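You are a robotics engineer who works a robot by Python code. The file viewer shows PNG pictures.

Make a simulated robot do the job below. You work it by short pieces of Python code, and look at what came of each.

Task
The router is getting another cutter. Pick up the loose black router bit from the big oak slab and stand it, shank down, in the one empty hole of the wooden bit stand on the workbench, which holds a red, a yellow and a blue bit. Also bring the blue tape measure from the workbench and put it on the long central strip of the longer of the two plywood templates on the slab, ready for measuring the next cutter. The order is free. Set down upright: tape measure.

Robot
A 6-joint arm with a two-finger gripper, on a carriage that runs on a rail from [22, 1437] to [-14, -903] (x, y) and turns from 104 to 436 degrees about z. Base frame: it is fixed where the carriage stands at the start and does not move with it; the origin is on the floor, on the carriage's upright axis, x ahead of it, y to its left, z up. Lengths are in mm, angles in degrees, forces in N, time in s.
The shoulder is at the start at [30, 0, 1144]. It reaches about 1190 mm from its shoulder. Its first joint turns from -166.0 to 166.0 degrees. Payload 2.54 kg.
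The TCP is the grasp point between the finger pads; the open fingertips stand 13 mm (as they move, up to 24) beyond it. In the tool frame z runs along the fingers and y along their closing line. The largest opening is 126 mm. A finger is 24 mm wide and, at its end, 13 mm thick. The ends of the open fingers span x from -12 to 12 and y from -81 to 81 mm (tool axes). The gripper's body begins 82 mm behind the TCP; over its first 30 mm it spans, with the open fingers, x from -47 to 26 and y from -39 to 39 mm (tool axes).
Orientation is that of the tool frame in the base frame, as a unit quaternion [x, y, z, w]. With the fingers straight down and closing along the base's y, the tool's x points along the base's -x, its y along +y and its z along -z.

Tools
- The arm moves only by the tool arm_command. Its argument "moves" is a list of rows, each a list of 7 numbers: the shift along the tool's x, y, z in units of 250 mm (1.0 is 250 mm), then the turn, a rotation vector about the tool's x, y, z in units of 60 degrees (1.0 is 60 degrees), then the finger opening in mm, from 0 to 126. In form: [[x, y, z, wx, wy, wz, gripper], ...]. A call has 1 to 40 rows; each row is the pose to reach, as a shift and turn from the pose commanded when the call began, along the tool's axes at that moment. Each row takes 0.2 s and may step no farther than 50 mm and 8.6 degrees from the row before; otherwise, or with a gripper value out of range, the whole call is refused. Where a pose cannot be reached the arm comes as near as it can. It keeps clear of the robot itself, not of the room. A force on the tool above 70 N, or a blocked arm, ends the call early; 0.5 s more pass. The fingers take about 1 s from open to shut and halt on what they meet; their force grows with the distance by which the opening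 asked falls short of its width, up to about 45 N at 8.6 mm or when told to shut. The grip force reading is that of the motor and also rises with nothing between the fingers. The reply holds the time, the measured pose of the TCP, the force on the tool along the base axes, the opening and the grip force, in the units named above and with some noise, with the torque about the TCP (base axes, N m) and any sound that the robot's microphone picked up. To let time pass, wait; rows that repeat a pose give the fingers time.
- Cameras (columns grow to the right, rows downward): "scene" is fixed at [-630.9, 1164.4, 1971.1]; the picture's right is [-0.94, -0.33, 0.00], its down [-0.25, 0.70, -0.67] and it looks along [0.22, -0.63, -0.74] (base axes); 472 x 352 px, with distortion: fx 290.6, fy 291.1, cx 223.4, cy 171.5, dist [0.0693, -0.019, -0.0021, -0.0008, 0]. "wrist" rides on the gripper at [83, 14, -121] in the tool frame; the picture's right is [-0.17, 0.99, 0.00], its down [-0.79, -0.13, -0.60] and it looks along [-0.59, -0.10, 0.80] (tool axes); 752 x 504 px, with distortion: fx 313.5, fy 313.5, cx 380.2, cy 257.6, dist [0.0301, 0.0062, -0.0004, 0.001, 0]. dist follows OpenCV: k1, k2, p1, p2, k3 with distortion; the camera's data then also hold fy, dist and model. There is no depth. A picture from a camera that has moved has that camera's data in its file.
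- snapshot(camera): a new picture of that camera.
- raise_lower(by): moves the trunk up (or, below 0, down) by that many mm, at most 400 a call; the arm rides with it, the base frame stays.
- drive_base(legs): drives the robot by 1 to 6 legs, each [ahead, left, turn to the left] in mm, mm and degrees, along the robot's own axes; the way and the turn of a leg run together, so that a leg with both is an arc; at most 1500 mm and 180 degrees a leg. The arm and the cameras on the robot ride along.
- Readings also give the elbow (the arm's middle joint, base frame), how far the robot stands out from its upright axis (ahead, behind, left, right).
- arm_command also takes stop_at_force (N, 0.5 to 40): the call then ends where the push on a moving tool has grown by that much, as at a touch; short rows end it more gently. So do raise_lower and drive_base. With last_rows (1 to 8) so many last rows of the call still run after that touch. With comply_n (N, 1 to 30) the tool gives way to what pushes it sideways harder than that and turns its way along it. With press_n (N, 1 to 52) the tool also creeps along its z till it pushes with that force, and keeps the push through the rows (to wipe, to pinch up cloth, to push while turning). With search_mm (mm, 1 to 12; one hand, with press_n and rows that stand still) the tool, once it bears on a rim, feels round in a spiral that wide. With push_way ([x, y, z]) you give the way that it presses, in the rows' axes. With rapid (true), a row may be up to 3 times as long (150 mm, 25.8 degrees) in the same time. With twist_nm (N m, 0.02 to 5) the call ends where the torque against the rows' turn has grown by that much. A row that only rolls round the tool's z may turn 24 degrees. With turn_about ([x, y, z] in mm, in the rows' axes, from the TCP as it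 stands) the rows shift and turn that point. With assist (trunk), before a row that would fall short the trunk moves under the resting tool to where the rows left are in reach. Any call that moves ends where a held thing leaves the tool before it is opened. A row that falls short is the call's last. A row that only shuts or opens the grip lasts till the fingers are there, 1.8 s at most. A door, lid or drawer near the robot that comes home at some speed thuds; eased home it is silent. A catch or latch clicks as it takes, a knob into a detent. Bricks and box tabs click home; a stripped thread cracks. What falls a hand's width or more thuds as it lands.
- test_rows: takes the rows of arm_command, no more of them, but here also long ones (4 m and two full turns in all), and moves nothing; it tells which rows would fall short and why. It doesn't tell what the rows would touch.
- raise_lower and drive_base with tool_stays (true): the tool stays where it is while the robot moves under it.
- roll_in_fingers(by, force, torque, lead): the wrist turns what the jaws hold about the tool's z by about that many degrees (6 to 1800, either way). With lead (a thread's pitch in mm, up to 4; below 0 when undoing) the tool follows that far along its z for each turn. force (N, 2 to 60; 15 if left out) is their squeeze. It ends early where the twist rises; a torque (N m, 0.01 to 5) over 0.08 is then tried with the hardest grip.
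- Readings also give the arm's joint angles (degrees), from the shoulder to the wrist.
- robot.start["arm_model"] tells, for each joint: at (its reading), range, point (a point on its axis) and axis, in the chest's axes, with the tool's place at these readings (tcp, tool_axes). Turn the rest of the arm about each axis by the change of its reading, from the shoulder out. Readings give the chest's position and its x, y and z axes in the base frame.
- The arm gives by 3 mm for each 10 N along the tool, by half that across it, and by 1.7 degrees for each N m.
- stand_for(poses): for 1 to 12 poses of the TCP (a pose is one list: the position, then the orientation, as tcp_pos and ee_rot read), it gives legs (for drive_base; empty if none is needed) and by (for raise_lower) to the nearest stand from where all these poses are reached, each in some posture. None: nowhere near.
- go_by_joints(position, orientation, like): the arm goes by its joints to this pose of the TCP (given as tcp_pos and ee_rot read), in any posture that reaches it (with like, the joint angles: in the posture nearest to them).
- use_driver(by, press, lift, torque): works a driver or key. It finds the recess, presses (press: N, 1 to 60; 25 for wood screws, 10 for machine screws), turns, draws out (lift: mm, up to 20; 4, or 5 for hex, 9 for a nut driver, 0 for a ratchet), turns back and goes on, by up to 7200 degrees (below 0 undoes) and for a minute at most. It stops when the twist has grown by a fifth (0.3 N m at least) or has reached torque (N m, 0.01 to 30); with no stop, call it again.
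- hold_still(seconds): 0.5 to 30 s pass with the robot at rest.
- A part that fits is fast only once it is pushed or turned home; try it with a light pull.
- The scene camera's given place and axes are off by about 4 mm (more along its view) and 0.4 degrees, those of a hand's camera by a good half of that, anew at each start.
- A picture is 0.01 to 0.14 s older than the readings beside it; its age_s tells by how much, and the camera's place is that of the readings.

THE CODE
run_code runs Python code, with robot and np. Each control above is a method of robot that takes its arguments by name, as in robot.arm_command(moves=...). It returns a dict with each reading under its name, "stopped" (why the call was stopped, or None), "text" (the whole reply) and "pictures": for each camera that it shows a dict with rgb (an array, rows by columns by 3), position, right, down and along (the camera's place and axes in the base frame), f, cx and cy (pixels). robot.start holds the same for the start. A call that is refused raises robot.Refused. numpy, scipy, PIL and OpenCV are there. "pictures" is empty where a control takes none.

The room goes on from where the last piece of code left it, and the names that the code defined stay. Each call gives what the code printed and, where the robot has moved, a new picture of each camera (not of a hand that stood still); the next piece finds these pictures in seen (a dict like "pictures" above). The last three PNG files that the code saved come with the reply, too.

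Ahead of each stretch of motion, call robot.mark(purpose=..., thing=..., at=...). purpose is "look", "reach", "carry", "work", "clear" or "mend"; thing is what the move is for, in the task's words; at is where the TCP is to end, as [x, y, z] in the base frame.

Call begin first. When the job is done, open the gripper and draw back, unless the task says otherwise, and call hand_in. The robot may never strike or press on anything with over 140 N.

Request:
begin()

```text
The code runs in /workdir/runs/start0.
time_s: 0.0
tcp_pos: [-266.1, 307.4, 1165.7]
ee_rot: [0.0, 1.0, 0.0, 0.0]
force: [0.1, -0.3, -0.3]
moment: [0.0, 0.0, 0.0]
opening: 124.9
gripper_force: 0.0
joint angles: [-134.0, -5.2, 0.0, 117.0, 0.0, 90.0, 134.0]
elbow: [56.0, -31.5, 1588.6]
trunk travel left (down, up): [-364.0, 126.0]
robot x, y, heading: [1.0, 2.2, 0.1]
stands out: [237.0, 376.0, 1669.0, 1135.0]
chest position: [0.5, 0.6, 1143.0]
chest axes: [[1.0, 0.0, 0.0], [0.0, 1.0, 0.0], [0.0, 0.0, 1.0]]
at 0 s; pictures: scene, wrist
```

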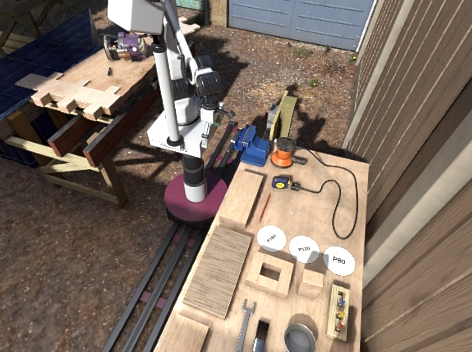

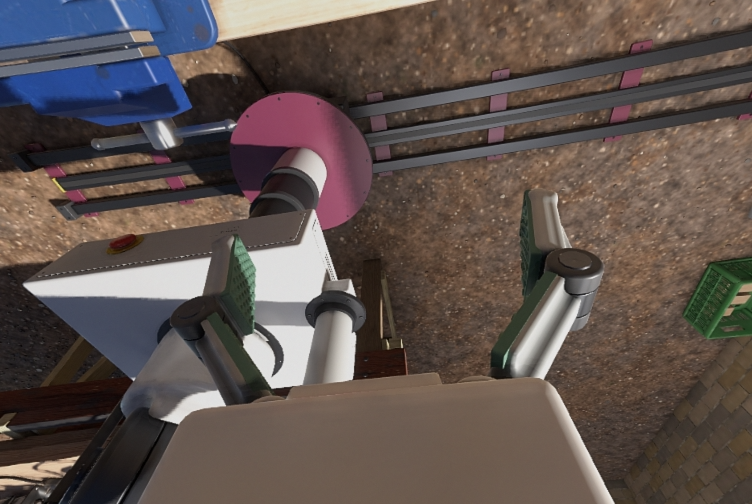

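```python
from PIL import Image
import cv2
print(robot.start.keys())
for k,v in robot.start.items():
    if k not in('pictures',): print(k, v)
for c,p in robot.start['pictures'].items():
    print(c,{k:(v if k!='rgb' else v.shape) for k,v in p.items()})
s=robot.start['pictures']['scene']['rgb']
def crop(img,box,scale,name):
    x0,y0,x1,y1=box
    im=Image.fromarray(img).crop(box).resize((int((x1-x0)*scale),int((y1-y0)*scale)),Image.BICUBIC)
    im.save(name)
crop(s,(0,0,472,352),3,'s_all.png')
crop(s,(10,10,180,140),7,'s_slab.png')
crop(s,(200,120,400,352),5,'s_bench.png')
```

```text
dict_keys(['stopped', 'text', 'time_s', 'tcp_pos', 'ee_rot', 'force', 'moment', 'opening', 'gripper_force', 'joint angles', 'elbow', 'trunk travel left (down, up)', 'robot x, y, heading', 'stands out', 'chest position', 'chest axes', 'pictures', 'arm_model'])
stopped None
text time_s: 0.0
tcp_pos: [-266.1, 307.4, 1165.7]
ee_rot: [0.0, 1.0, 0.0, 0.0]
force: [0.1, -0.3, -0.3]
moment: [0.0, 0.0, 0.0]
opening: 124.9
gripper_force: 0.0
joint angles: [-134.0, -5.2, 0.0, 117.0, 0.0, 90.0, 134.0]
elbow: [56.0, -31.5, 1588.6]
trunk travel left (down, up): [-364.0, 126.0]
robot x, y, heading: [1.0, 2.2, 0.1]
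stands out: [237.0, 376.0, 1669.0, 1135.0]
chest position: [0.5, 0.6, 1143.0]
chest axes: [[1.0, 0.0, 0.0], [0.0, 1.0, 0.0], [0.0, 0.0, 1.0]]
time_s 0.0
tcp_pos [-266.1, 307.4, 1165.7]
ee_rot [0.0, 1.0, 0.0, 0.0]
force [0.1, -0.3, -0.3]
moment [0.0, 0.0, 0.0]
opening 124.9
gripper_force 0.0
joint angles [-134.0, -5.2, 0.0, 117.0, 0.0, 90.0, 134.0]
elbow [56.0, -31.5, 1588.6]
trunk travel left (down, up) [-364.0, 126.0]
robot x, y, heading [1.0, 2.2, 0.1]
stands out [237.0, 376.0, 1669.0, 1135.0]
chest position [0.5, 0.6, 1143.0]
chest axes [[1.0, 0.0, 0.0], [0.0, 1.0, 0.0], [0.0, 0.0, 1.0]]
arm_model {'at': [-134.01, -5.23, 0.0, 117.01, 0.0, 90.0, 134.01], 'range': [[-164.0, 164.0], [-52.0, 84.0], [0.0, 0.0], [28.0, 167.0], [-164.0, 164.0], [-115.0, 115.0], [-172.0, 172.0]], 'point': [[30.0, 0.0, -178.0], [30.0, 0.0, 0.0], [38.5, -8.8, 133.6], [58.3, -29.3, 445.3], [-197.2, 235.2, 257.9], [-266.7, 307.1, 257.9], [-266.7, 307.1, 192.9]], 'axis': [[0.0, 0.0, -1.0], [0.0, 0.0, 0.0], [0.0, 0.0, 0.0], [0.0, 0.0, 0.0], [-0.6949, 0.7192, 0.0], [-0.7192, -0.6948, 0.0], [0.0, 0.0001, -1.0]], 'slides': [False, False, False, False, False, False, False], 'tcp': [-266.7, 307.1, 22.2], 'tool_axes': [[-1.0, 0.0, 0.0], [-0.0001, 1.0, 0.0001], [0.0, 0.0001, -1.0]]}
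scene {'position': array([-630.9, 1164.4, 1971.1]), 'right': array([-0.9429, -0.3329,  0.    ]), 'down': array([-0.2473,  0.7004, -0.6696]), 'along': array([ 0.2229, -0.6314, -0.7428]), 'f': 290.6, 'cx': 223.4, 'cy': 171.5, 'fy': 291.1, 'dist': array([ 0.0693, -0.019 , -0.0021, -0.0008,  0.    ]), 'model': 'radial', 'age_s': 0.105, 'rgb': (352, 472, 3)}
wrist {'position': array([-349.9,  322.5, 1286.5]), 'right': array([ 1.655e-01,  9.862e-01, -4.000e-04]), 'down': array([ 0.7905, -0.1325,  0.598 ]), 'along': array([ 0.5896, -0.0993, -0.8015]), 'f': 313.5, 'cx': 380.2, 'cy': 257.6, 'fy': 313.5, 'dist': array([ 0.0301,  0.0062, -0.0004,  0.001 ,  0.    ]), 'model': 'radial', 'age_s': 0.124, 'rgb': (504, 752, 3)}
at 0 s; pictures: s_all.png, s_slab.png, s_bench.png
```

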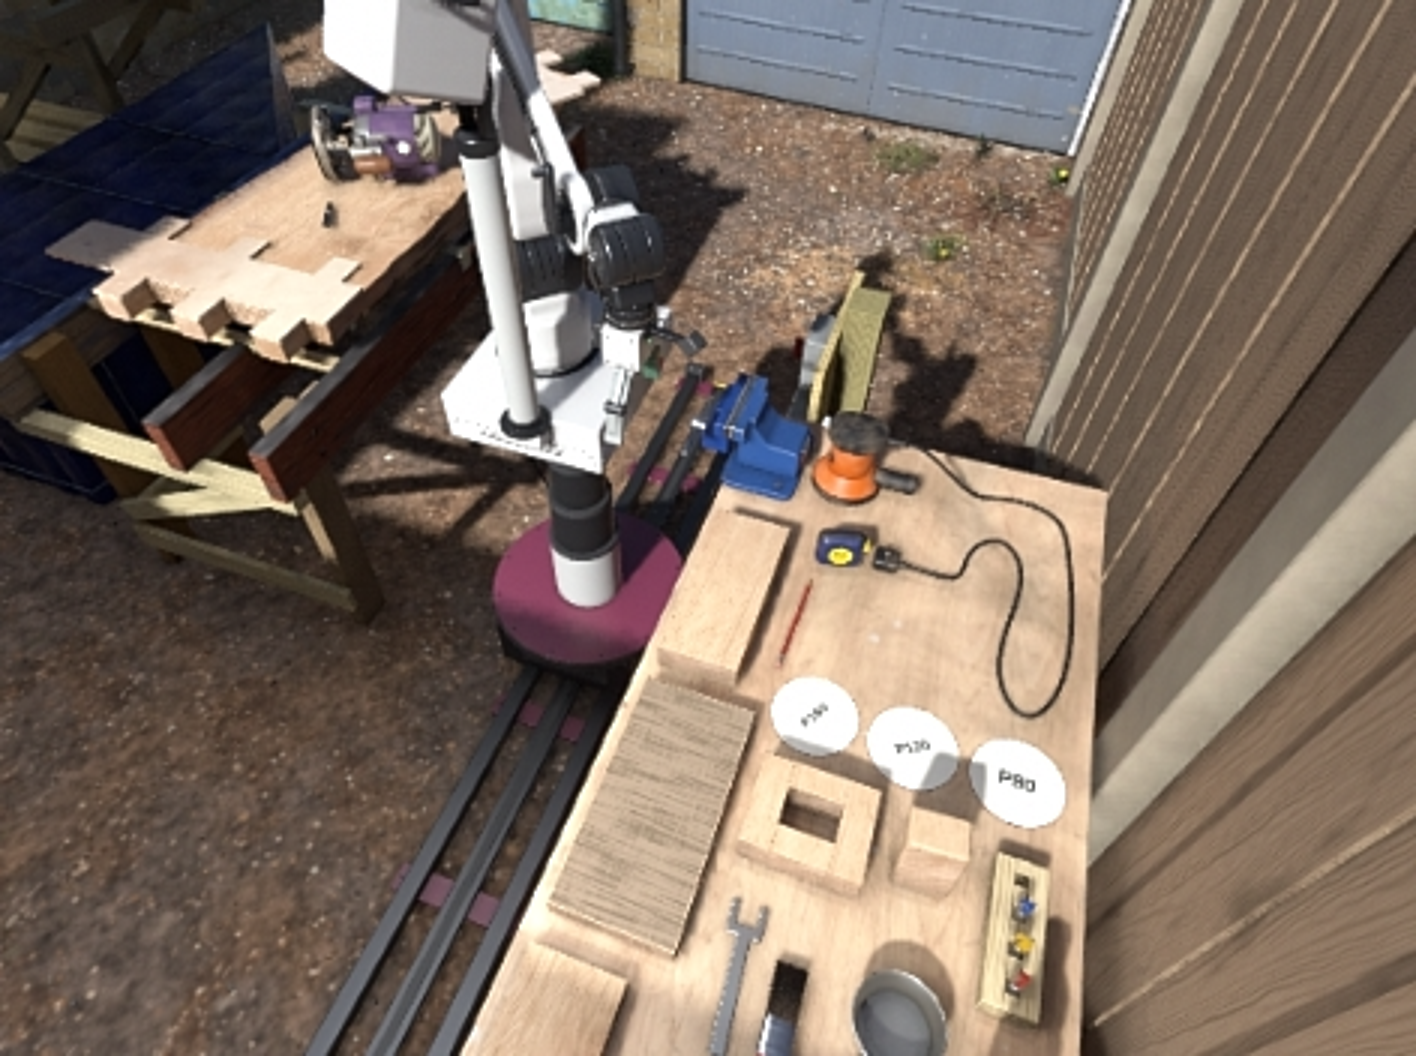

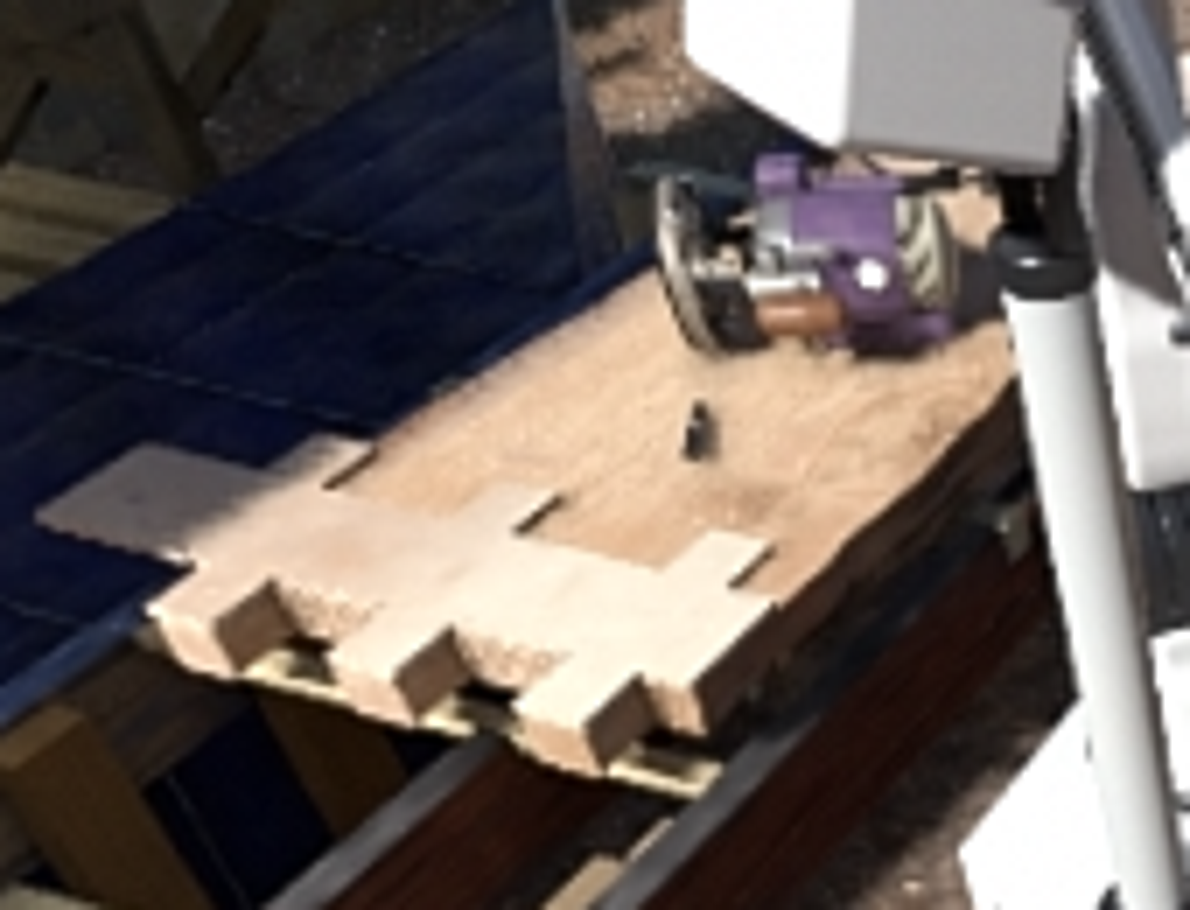

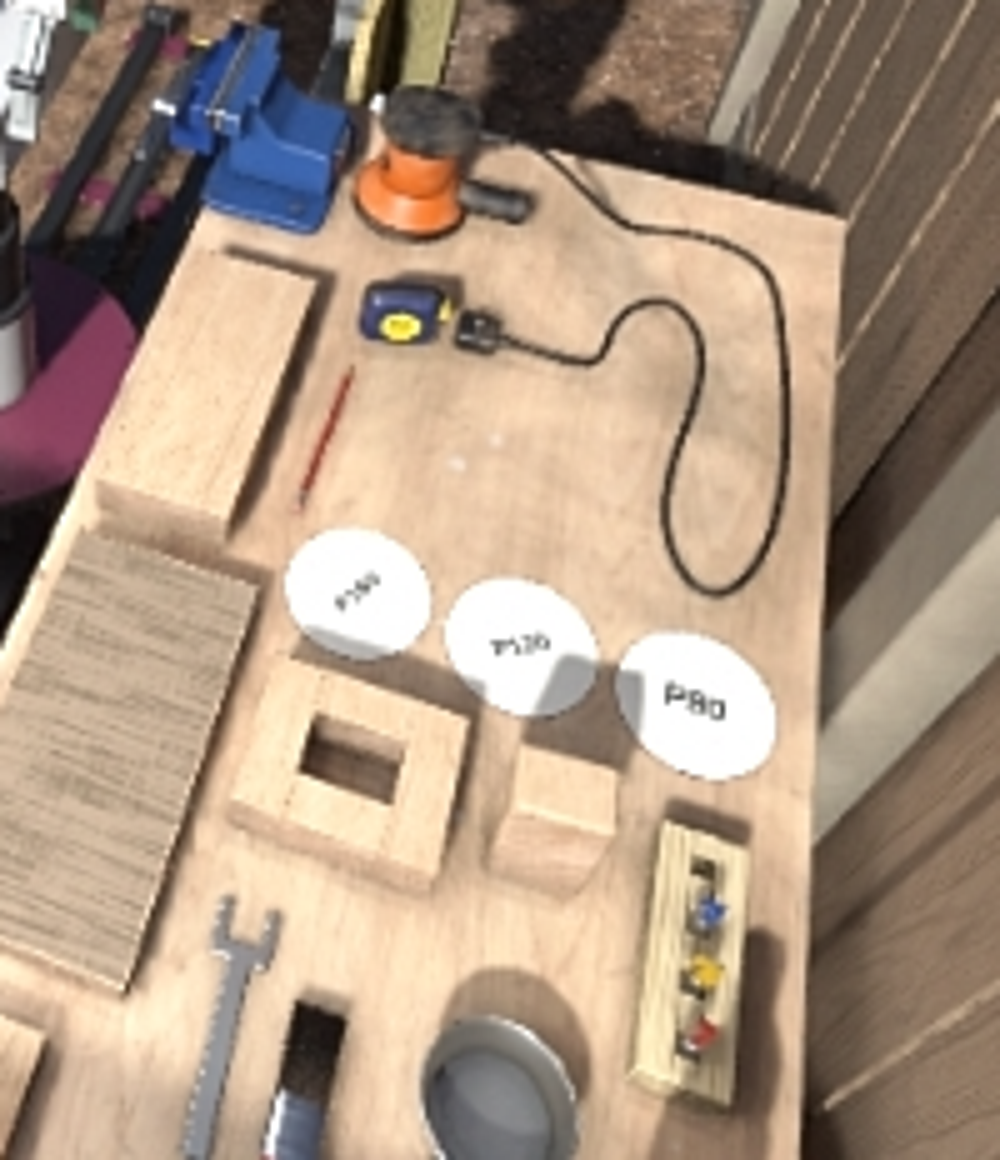

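```python
from scipy.spatial.transform import Rotation as Rot
np.set_printoptions(precision=1,suppress=True,linewidth=150)
def Kof(p): return np.array([[p['f'],0,p['cx']],[0,p.get('fy',p['f']),p['cy']],[0,0,1.]])
def Rof(p):
    M=np.array([p['right'],p['down'],p['along']]).T
    U,_,V=np.linalg.svd(M); return U@V
def ray(p,u,v):
    n=cv2.undistortPoints(np.array([[[u,v]]],float),Kof(p),np.array(p['dist'],float))[0,0]
    d=Rof(p)@np.array([n[0],n[1],1]); return np.array(p['position'],float),d/np.linalg.norm(d)
def onz(p,u,v,z):
    o,d=ray(p,u,v); return o+d*(z-o[2])/d[2]
def proj(p,X):
    X=np.atleast_2d(np.array(X,float)); Xc=(X-p['position'])@Rof(p)
    uv,_=cv2.projectPoints(Xc,np.zeros(3),np.zeros(3),Kof(p),np.array(p['dist'],float)); return uv[:,0,:].squeeze()
def tri(obs):
    A=np.zeros((3,3));b=np.zeros(3);rs=[]
    for p,u,v in obs:
        o,d=ray(p,u,v);M=np.eye(3)-np.outer(d,d);A+=M;b+=M@o;rs.append((o,M))
    X=np.linalg.solve(A,b); return X,[round(float(np.linalg.norm(M@(X-o))),1) for o,M in rs]
S0=robot.start['pictures']['scene'];W0=robot.start['pictures']['wrist']
crop(W0['rgb'],(0,0,420,250),3,'w.png')
crop(s,(215,110,305,190),12,'s_vise.png')
for z in (750,800,850,900):
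    print(z,'tape',onz(S0,281,183,z+30),'hole',onz(S0,341,294,z+30),'bit',onz(S0,109.5,74,z),'corner',onz(S0,369,163,z), onz(S0,240,165,z),onz(S0,155,351,z))
```

```text
750 tape [-589.7  127.6  780. ] hole [-928.  611.  780.] bit [ 926.2 -547.9  750. ] corner [-1028.5  -211.4   750. ] [-338.   47.  750.] [-321.8 1023.5  750. ]
800 tape [-591.4  171.1  830. ] hole [-915.5  634.2  830. ] bit [ 862.4 -477.8  800. ] corner [-1012.2  -155.1   800. ] [-350.    92.7  800. ] [-334.5 1029.3  800. ]
850 tape [-593.1  214.6  880. ] hole [-903.1  657.4  880. ] bit [ 798.6 -407.7  850. ] corner [-996.   -98.8  850. ] [-362.   138.5  850. ] [-347.1 1035.   850. ]
900 tape [-594.9  258.2  930. ] hole [-890.6  680.7  930. ] bit [ 734.9 -337.6  900. ] corner [-979.7  -42.4  900. ] [-374.   184.2  900. ] [-359.8 1040.8  900. ]
at 0 s; pictures: w.png, s_vise.png
```

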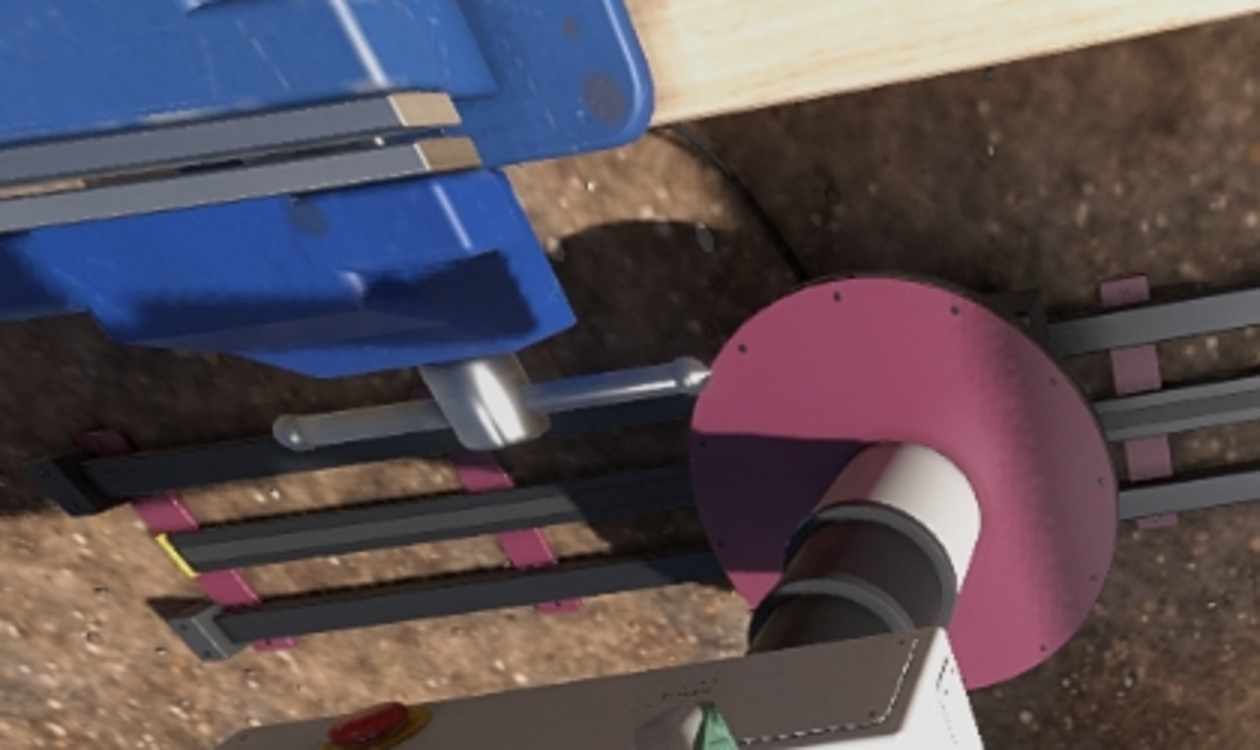

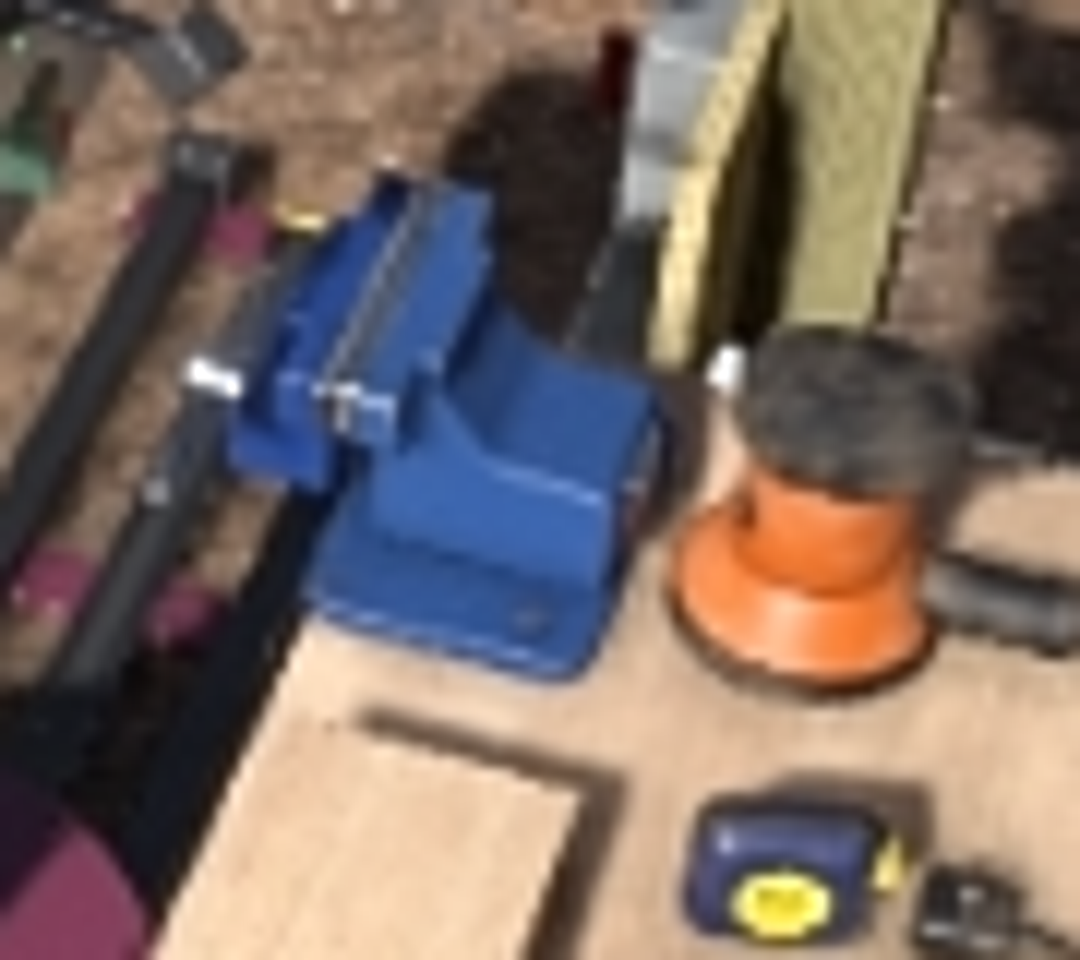

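```python
print(tri([(S0,215+305/12-.5,110+605/12-.5),(W0,650/3,128/3)]))
print(tri([(S0,215+160/12-.5,110+490/12-.5),(W0,690/3,376/3)]))
print(tri([(S0,215+345/12-.5,110+392/12-.5),(W0,400/3,105/3)]))
for z in (800,830,850,870,900):
    print(z,onz(W0,650/3,128/3,z),onz(W0,1259/3,13/3,z),onz(S0,215+300/12-.5,110+630/12-.5,z),onz(S0,155,351,z))
print(robot.stand_for(poses=[[-593,215,880,0,1,0,0]]))
help(robot.stand_for)
```

```text
(array([-360.9,  157.1,  904.7]), [3.9, 3.9])
(array([-296.4,  161. ,  956.8]), [3.7, 3.7])
(array([-370.5,  154.3, 1024.7]), [5.3, 5.3])
800 [-359.6  114.5  800. ] [-355.4  370.7  800. ] [-340.5   71.7  800. ] [-334.5 1029.3  800. ]
830 [-359.   127.3  830. ] [-355.   367.7  830. ] [-348.    99.7  830. ] [-342.1 1032.7  830. ]
850 [-358.6  135.9  850. ] [-354.8  365.7  850. ] [-352.9  118.4  850. ] [-347.1 1035.   850. ]
870 [-358.2  144.4  870. ] [-354.6  363.7  870. ] [-357.9  137.   870. ] [-352.2 1037.3  870. ]
900 [-357.6  157.2  900. ] [-354.3  360.8  900. ] [-365.3  165.   900. ] [-359.8 1040.8  900. ]
{'stopped': None, 'text': 'legs: []\nby: 0.0', 'legs': [], 'by': 0.0, 'pictures': {}}
Help on function call in module __main__:

call(**given)
at 0 s; pictures: scene, wrist
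```

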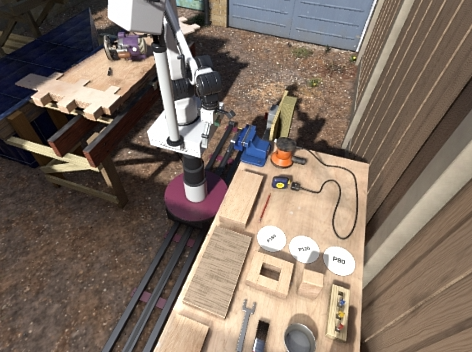

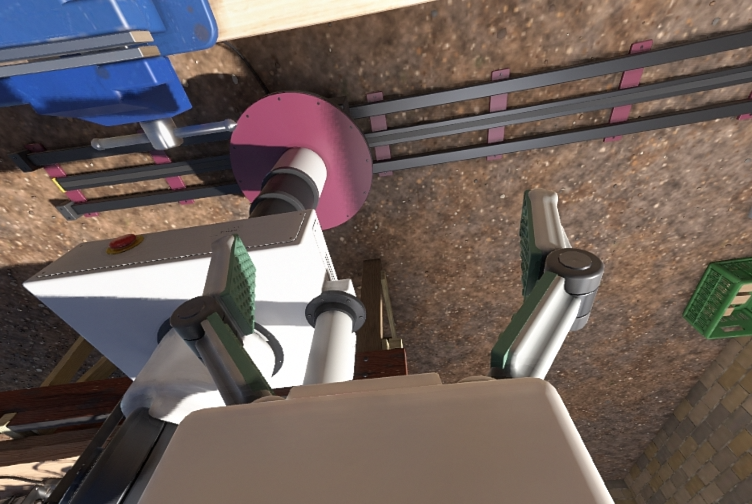

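```python
crop(s,(262,165,302,200),24,'s_tape.png')
def sv(u,v,z): return onz(S0,215+u/12-.5,110+v/12-.5,z)
for z in (885,900):
    print('bottom',sv(700,940,z),sv(870,940,z),'top',sv(715,825,z+62),sv(870,830,z+62))
    print('sander front',sv(800,695,z),'sander top',sv(855,410,z+130),'plug',sv(970,920,z+10))
from scipy.spatial.transform import Slerp
class St: pass
st=St(); st.p=np.array(robot.start['tcp_pos'],float); st.R=Rot.from_quat(robot.start['ee_rot']); st.g=125.
def down(yaw):  # yaw 0: tool x along -x, y along +y
    return Rot.from_euler('z',yaw,degrees=True)*Rot.from_quat([0,1,0,0])
def rows_for(poses):
    out=[]
    for p,R,g in poses:
        d=st.R.inv().apply(np.array(p)-st.p)/250
        w=np.degrees((st.R.inv()*R).as_rotvec())/60
        out.append([*map(float,d),*map(float,w),float(g)])
    return out
def path(way,step=40.,astep=7.,ease=True,blend=0.35):
    # way: list of (p,R,g); smooth path through/near the via points
    P=[st.p]+[np.array(w[0],float) for w in way];Rs=[st.R]+[w[1] for w in way];G=[st.g]+[w[2] for w in way]
    c=[max(np.linalg.norm(P[i+1]-P[i])/step,np.degrees((Rs[i].inv()*Rs[i+1]).magnitude())/astep,1e-3) for i in range(len(way))]
    T=np.r_[0,np.cumsum(c)];sl=Slerp(T,Rot.concatenate(Rs));P=np.array(P)
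    def pos(t):
        q=np.array([np.interp(t,T,P[:,k]) for k in range(3)])
        for i in range(1,len(T)-1):
            b=blend*min(c[i-1],c[i])
            if abs(t-T[i])<b:
                a=np.array([np.interp(T[i]-b,T,P[:,k]) for k in range(3)]);e=np.array([np.interp(T[i]+b,T,P[:,k]) for k in range(3)])
                u=(t-T[i]+b)/(2*b);q=(1-u)**2*a+2*u*(1-u)*P[i]+u*u*e
        return q
    L=T[-1]
    if ease:
        n=max(2,int(np.ceil(L+1.5)));v=np.ones(n);v[0]=.5;v[-1]=.35
        if n>4:v[-2]=.7
    else:
        n=max(1,int(np.ceil(L)));v=np.ones(n)
    ts=np.minimum(np.cumsum(v)/v.sum()*L,L)
    return [(pos(t),sl(t),np.interp(t,T,G)) for t in ts]
KEYS=('stopped','time_s','tcp_pos','ee_rot','force','moment','opening','gripper_force','joint angles','robot x, y, heading','trunk travel left (down, up)')
def show(r):
    print({k:r.get(k) for k in KEYS})
    extra=[l for l in r['text'].split('\n') if l.split(':')[0] not in KEYS+('elbow','stands out','chest position','chest axes')]
    if extra: print(extra)
def sync(r):
    st.p=np.array(r['tcp_pos'],float);st.R=Rot.from_quat(r['ee_rot'])
def run(poses,**kw):
    r=robot.arm_command(moves=rows_for(poses),**kw)
    st.g=poses[-1][2];st.last=r
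    if r['stopped'] or kw.get('press_n') or kw.get('comply_n'): sync(r)
    else: st.p=np.array(poses[-1][0],float);st.R=poses[-1][1]
    show(r);return r
def test(poses):
    r=robot.test_rows(moves=rows_for(poses));print(r['text']);return r
test(path([([-595,250,1090],down(15),80)]))
```

```text
bottom [-562.9  261.6  885. ] [-626.4  239.1  885. ] top [-559.4  255.4  947. ] [-616.1  238.1  947. ]
sander front [-572.7  117.2  885. ] sander top [-567.8   81.4 1015. ] plug [-661.6  224.4  895. ]
bottom [-563.8  274.   900. ] [-626.5  251.9  900. ] top [-560.4  268.7  962. ] [-616.3  251.6  962. ]
sander front [-573.5  131.7  900. ] sander top [-568.8   98.4 1030. ] plug [-661.2  237.5  910. ]
every row is in reach
at 0 s; pictures: scene, wrist, s_tape.png
```

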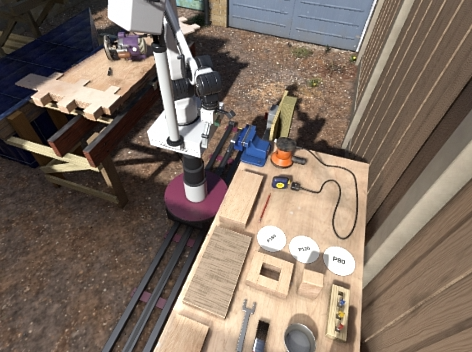

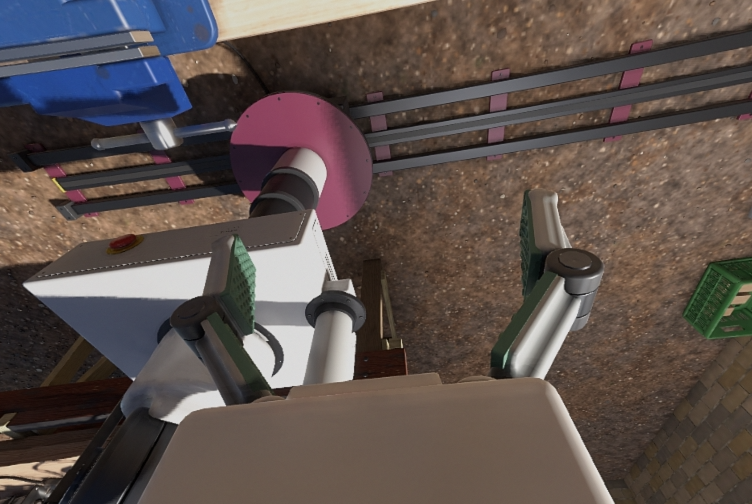

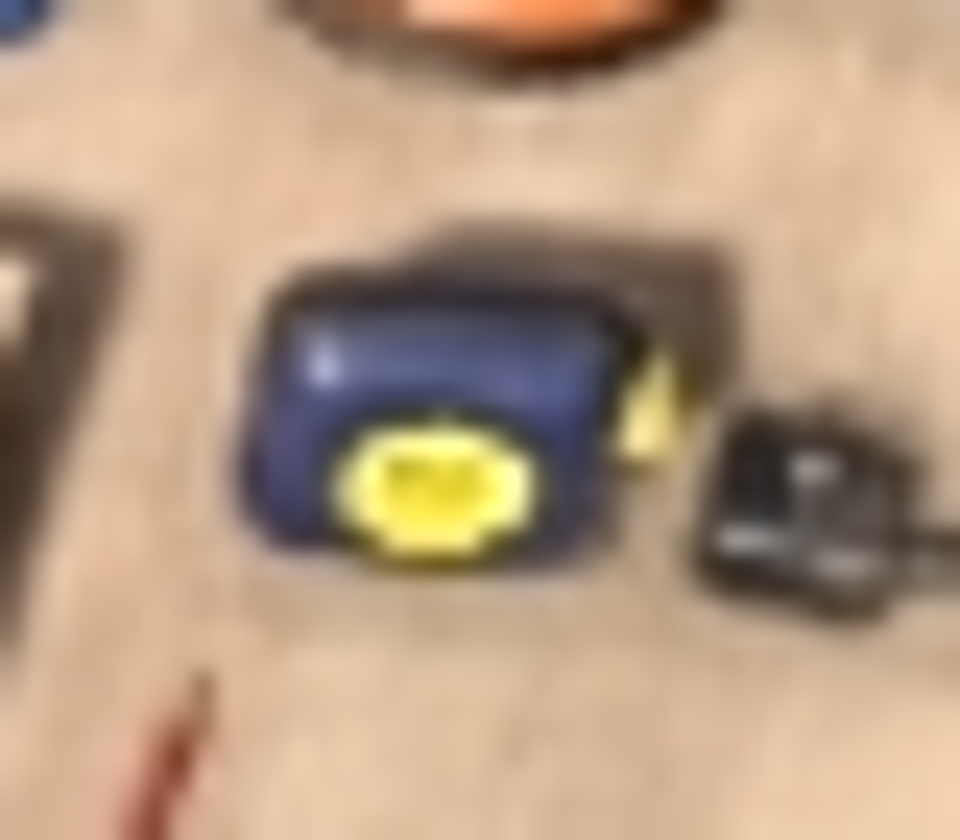

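```python
robot.mark(purpose='reach',thing='blue tape measure',at=[-588,243,930])
r=run(path([([-500,262,1150],down(13),100),([-580,248,1075],down(18),85)]))
```

```text
{'stopped': None, 'time_s': 3.0, 'tcp_pos': [-580.4, 246.6, 1075.1], 'ee_rot': [-0.155, 0.988, 0.0, 0.001], 'force': [0.2, -0.4, -0.6], 'moment': [0.03, -0.03, 0.01], 'opening': 83.5, 'gripper_force': 0.2, 'joint angles': [-158.0, 28.6, 0.0, 123.2, -0.1, 90.1, 140.2], 'robot x, y, heading': [1.0, 2.2, 0.1], 'trunk travel left (down, up)': [-364.0, 126.0]}
["joints allow a turn about the tool's z of: [30.0, -310.0]"]
at 3 s; pictures: scene, wrist
```

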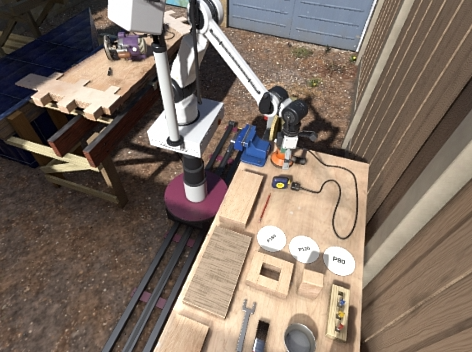

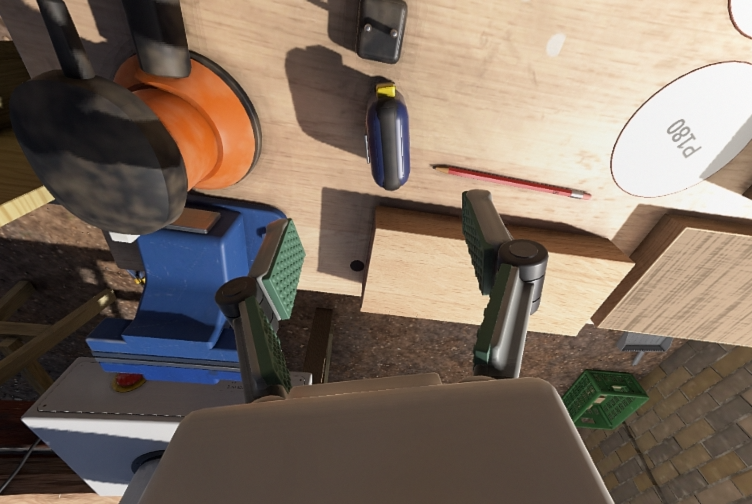

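```python
W1=seen['wrist'];S1=seen['scene']
print({k:v for k,v in W1.items() if k!='rgb'})
crop(W1['rgb'],(330,60,460,210),7,'w.png')
crop(S1['rgb'],(130,0,230,70),10,'s_far.png')
print('pencil tip',tri([(S0,262+205/24-.5,165+675/24-.5),(W1,432,165)]))
print('pencil end',tri([(S0,200+300/5-.5,120+508/5-.5),(W1,591,197)]))
print('spot',tri([(S0,200+457/5-.5,120+464/5-.5),(W1,556,44)]))
print('P180',tri([(S0,200+358/5-.5,120+593/5-.5),(W1,684,137)]))
print('button',tri([(S0,262+650/24-.5,165+410/24-.5),(W1,386,90)]))
print('block corner',tri([(S0,215+578/12-.5,110+795/12-.5),(W1,376,207)]))
```

```text
{'position': array([-665.3,  236.4, 1196. ]), 'right': array([-0.1,  1. ,  0. ]), 'down': array([0.8, 0.1, 0.6]), 'along': array([ 0.6,  0.1, -0.8]), 'f': 313.5, 'cx': 380.2, 'cy': 257.6, 'fy': 313.5, 'dist': array([ 0.,  0., -0.,  0.,  0.]), 'model': 'radial', 'age_s': 0.108}
pencil tip (array([-559.5,  302.7,  894.3]), [2.0, 2.0])
pencil end (array([-551.4,  471. ,  897.7]), [0.6, 0.6])
spot (array([-668.8,  376.3,  891.5]), [0.6, 0.6])
P180 (array([-615.8,  527.9,  887.9]), [0.2, 0.2])
button (array([-626.2,  246.5,  939.6]), [0.1, 0.1])
block corner (array([-513.6,  249.2,  927.7]), [11.5, 11.5])
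at 3 s; pictures: w.png, s_far.png
```

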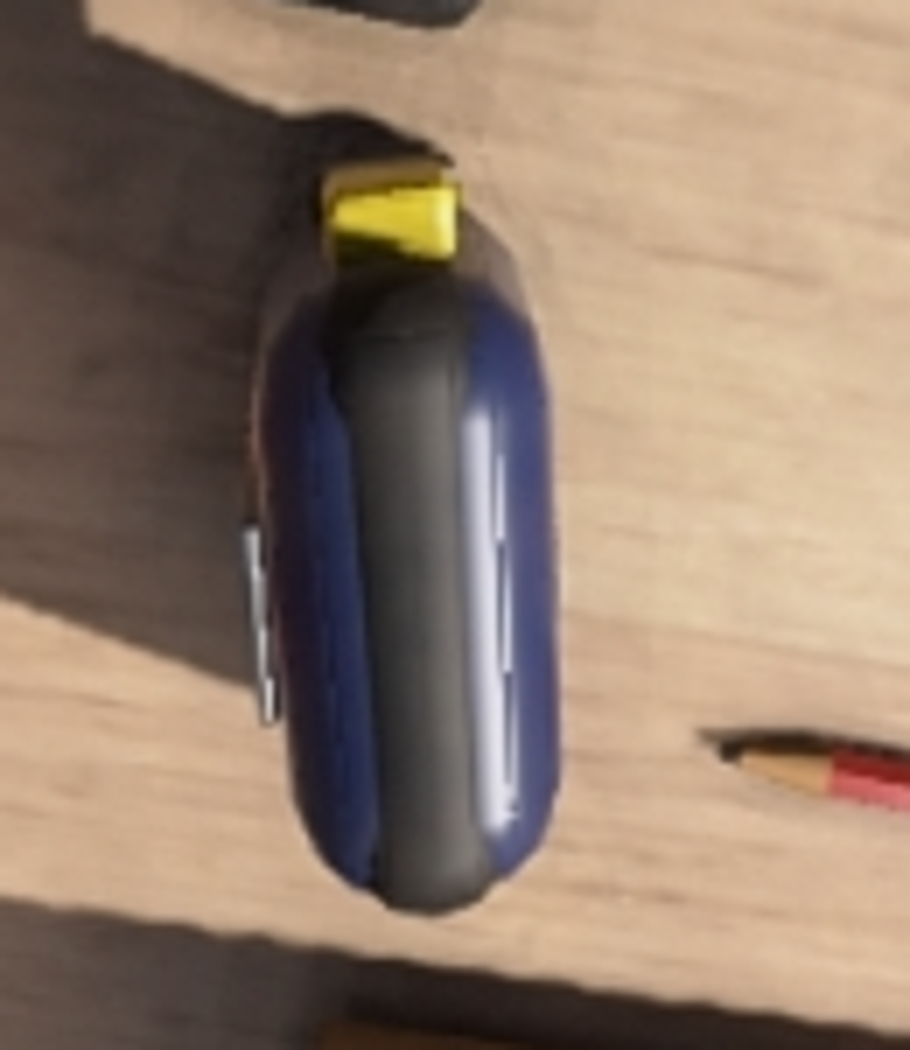

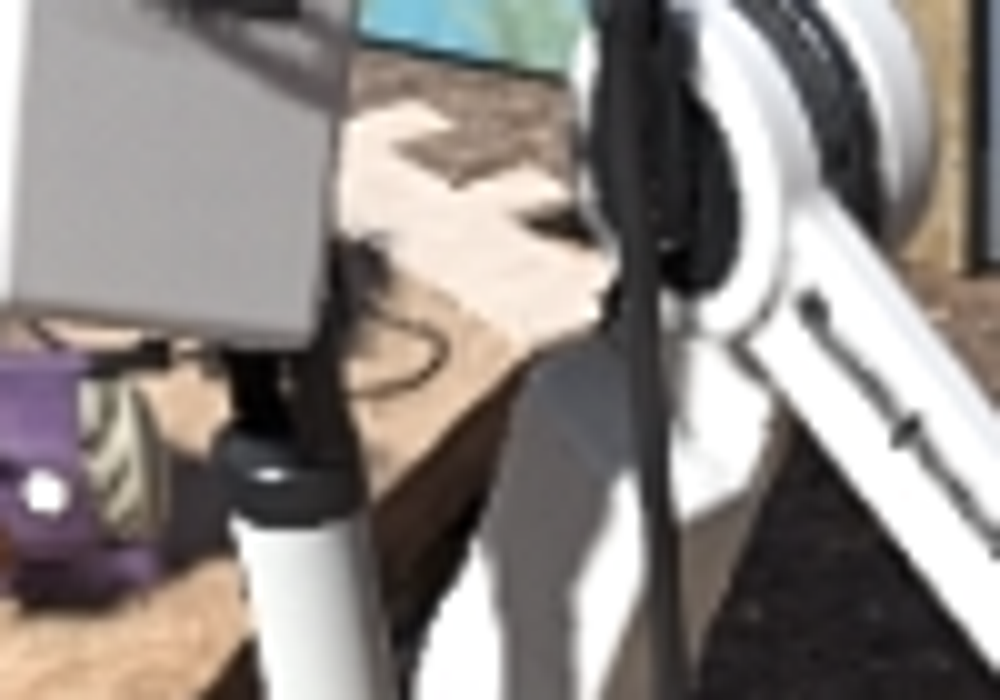

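```python
np.set_printoptions(precision=2,suppress=True,linewidth=150)
def wv(u,v,z): return onz(W1,330+u/7-.5,60+v/7-.5,z)
for z in (945,955,960):
    a,b=wv(403,370,z),wv(434,850,z)
    print(z,a,b,np.degrees(np.arctan2(*(b-a)[1::-1])),'end',wv(432,912,z))
print('sides',wv(272,560,930),wv(558,560,930),wv(295,780,930),wv(560,780,930),'clip',wv(245,528,940),wv(265,722,940))
print('label',onz(S0,262+437/24-.5,165+490/24-.5,922))
o,d=ray(S0,262+450/24-.5,165+275/24-.5)
for y in (240,245,250,255): print(o+d*(y-o[1])/d[1])
o,d=ray(S0,262+437/24-.5,165+490/24-.5)
for y in (270,275): print('label',o+d*(y-o[1])/d[1])
```

```text
945 [-612.74  249.31  945.  ] [-560.76  261.45  945.  ] 13.147639492035498 end [-552.82  262.54  945.  ]
955 [-614.83  248.79  955.  ] [-564.92  260.45  955.  ] 13.147639492035498 end [-557.3  261.5  955. ]
960 [-615.88  248.54  960.  ] [-567.    259.95  960.  ] 13.147639492035452 end [-559.54  260.98  960.  ]
sides [-587.13  238.08  930.  ] [-591.95  271.38  930.  ] [-561.09  244.19  930.  ] [-565.85  277.01  930.  ] clip [-593.07  234.6   940.  ] [-571.52  239.47  940.  ]
label [-591.34  264.63  922.  ]
[-583.69  240.    955.78]
[-583.94  245.    961.27]
[-584.2   250.    966.77]
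[-584.45  255.    972.26]
label [-591.58  270.    928.26]
label [-591.8   275.    934.09]
at 3 s; pictures: none, as the robot has not moved
```

```python
robot.mark(purpose='reach',thing='blue tape measure',at=[-585,254.5,928])
r=run(path([([-584,254.5,1000],down(13),72),([-585,254.5,928],down(13),66)],step=35))
```

```text
{'stopped': None, 'time_s': 4.8, 'tcp_pos': [-585.1, 253.1, 928.8], 'ee_rot': [-0.114, 0.994, 0.001, 0.0], 'force': [0.1, -0.3, 0.7], 'moment': [0.02, -0.02, 0.01], 'opening': 64.9, 'gripper_force': 0.0, 'joint angles': [-157.6, 41.6, 0.0, 139.5, -0.1, 89.9, 144.6], 'robot x, y, heading': [1.0, 2.2, 0.1], 'trunk travel left (down, up)': [-364.0, 126.0]}
["joints allow a turn about the tool's z of: [20.0, -310.0]"]
at 5 s; pictures: scene, wrist
```

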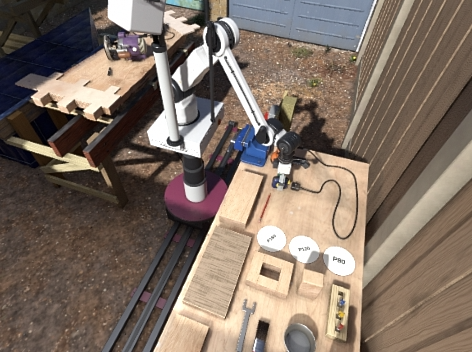

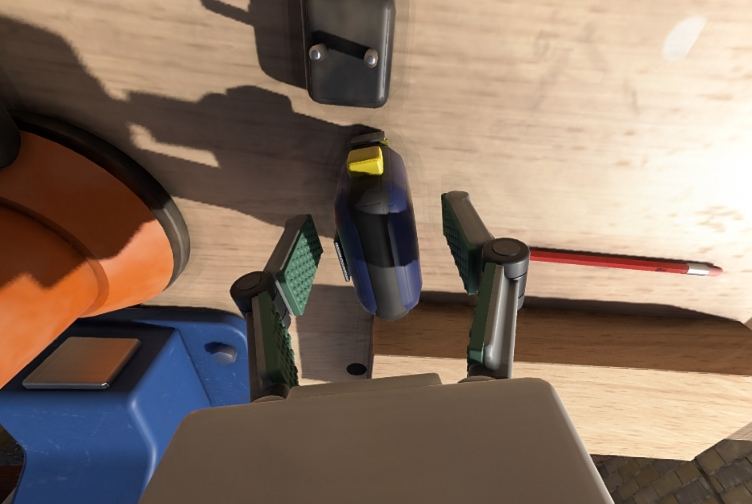

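```python
W2=seen['wrist'];S2=seen['scene']
r=run([(st.p,st.R,28.)])
print('spot',tri([(W2,684,38),(W1,556,44)]))
print('tip',tri([(W2,723,272),(W1,591,197)]))
crop(S2['rgb'],(130,0,230,70),10,'s_far.png')
def sl(u,v,z): return onz(S0,10+u/7-.5,10+v/7-.5,z)
for z in (800,850,900):
    print(z,[sl(u,v,z)[:2].round() for u,v in [(35,515),(140,445),(780,605),(700,680),(775,545),(715,530),(560,495),(375,447),(580,725),(515,700),(640,675)]])
```

```text
{'stopped': None, 'time_s': 6.0, 'tcp_pos': [-585.2, 253.1, 928.8], 'ee_rot': [-0.114, 0.994, 0.001, 0.0], 'force': [-0.2, -0.8, -0.4], 'moment': [0.02, -0.03, -0.01], 'opening': 33.2, 'gripper_force': 34.5, 'joint angles': [-157.6, 41.6, 0.0, 139.5, -0.1, 89.9, 144.6], 'robot x, y, heading': [1.0, 2.2, 0.1], 'trunk travel left (down, up)': [-364.0, 126.0]}
['mean force: [0.0, 0.1, 0.11]', "joints allow a turn about the tool's z of: [20.0, -310.0]"]
spot (array([-667.67,  384.71,  873.  ]), [0.7, 0.7])
tip (array([-545.23,  484.76,  880.09]), [0.2, 0.2])
800 [array([1401., -131.]), array([1406., -276.]), array([ 627., -259.]), array([ 629., -125.]), array([ 690., -350.]), array([ 762., -352.]), array([ 947., -352.]), array([1182., -361.]), array([691., -27.]), array([769., -39.]), array([ 686., -112.])]
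850 [array([1314.,  -75.]), array([1319., -214.]), array([ 573., -198.]), array([575., -70.]), array([ 633., -285.]), array([ 702., -287.]), array([ 879., -287.]), array([1105., -296.]), array([635.,  23.]), array([710.,  13.]), array([630., -58.])]
900 [array([1228.,  -20.]), array([1232., -153.]), array([ 520., -137.]), array([522., -15.]), array([ 577., -220.]), array([ 643., -222.]), array([ 812., -222.]), array([1027., -231.]), array([578.,  74.]), array([650.,  64.]), array([573.,  -3.])]
at 6 s; pictures: scene, wrist, s_far.png
```

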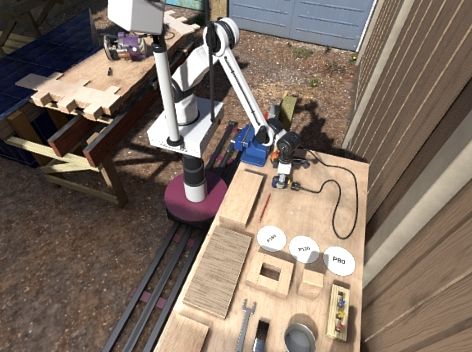

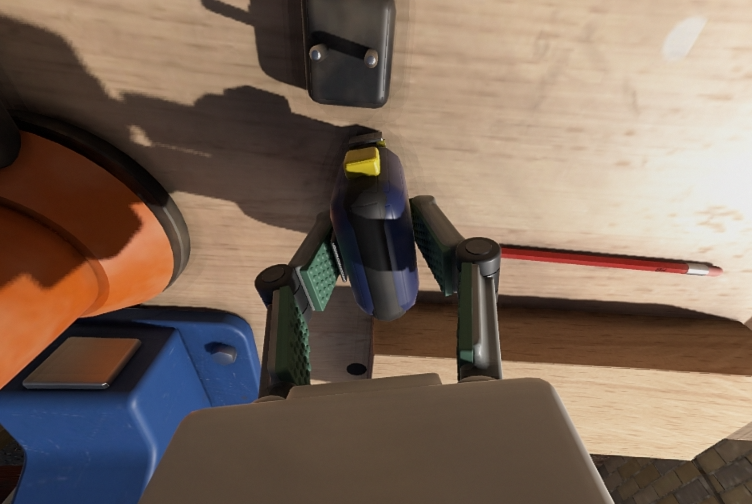

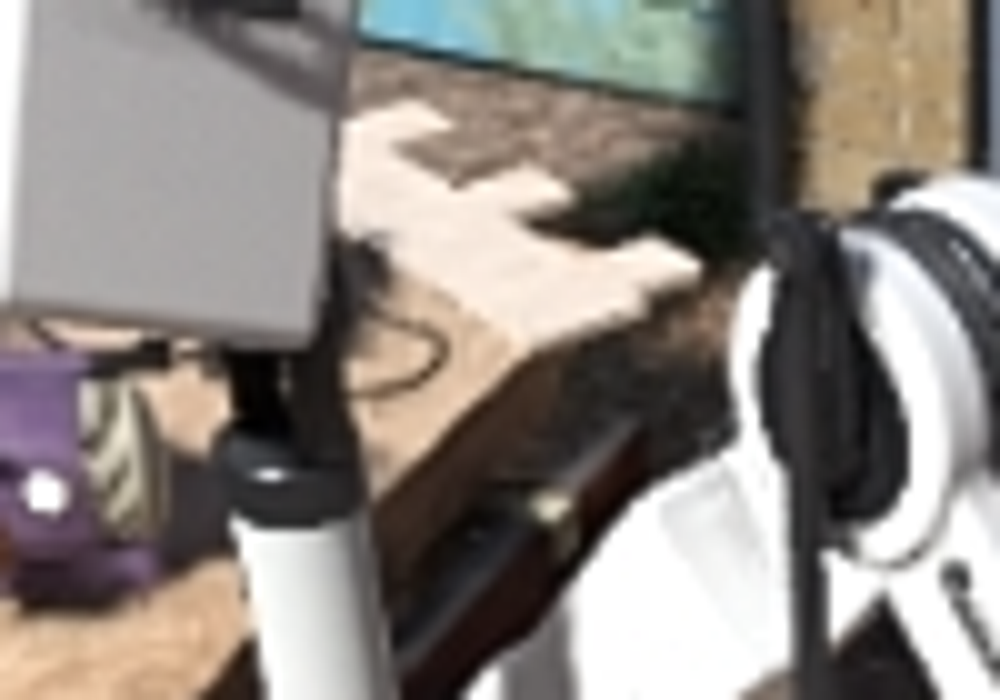

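```python
print(r['stands out'])
crop(S2['rgb'],(130,70,280,200),7,'s_plat.png')
crop(W0['rgb'],(0,170,420,504),2.5,'w.png')
print(tri([(S2,223,103),(W0,24,284),(W1,23,417)]))
print(tri([(W0,24,284),(W1,23,417)]))
print(tri([(S2,201,147),(W0,303,243)]),tri([(S2,201,156),(W0,308,211)]))
print('pole',tri([(S2,174.5,140),(W0,335,312)]))
```

```text
[238.0, 694.0, 1669.0, 1135.0]
(array([-146.45, -191.97,  963.68]), [6.3, 3.3, 3.0])
(array([-145.29, -190.26,  961.25]), [0.1, 0.1])
(array([-168.71,  201.93,  981.83]), [6.1, 6.1]) (array([-162.08,  189.49,  899.42]), [1.0, 1.0])
pole (array([-29.21, 201.13, 973.86]), [4.5, 4.5])
at 6 s; pictures: s_plat.png, w.png
```

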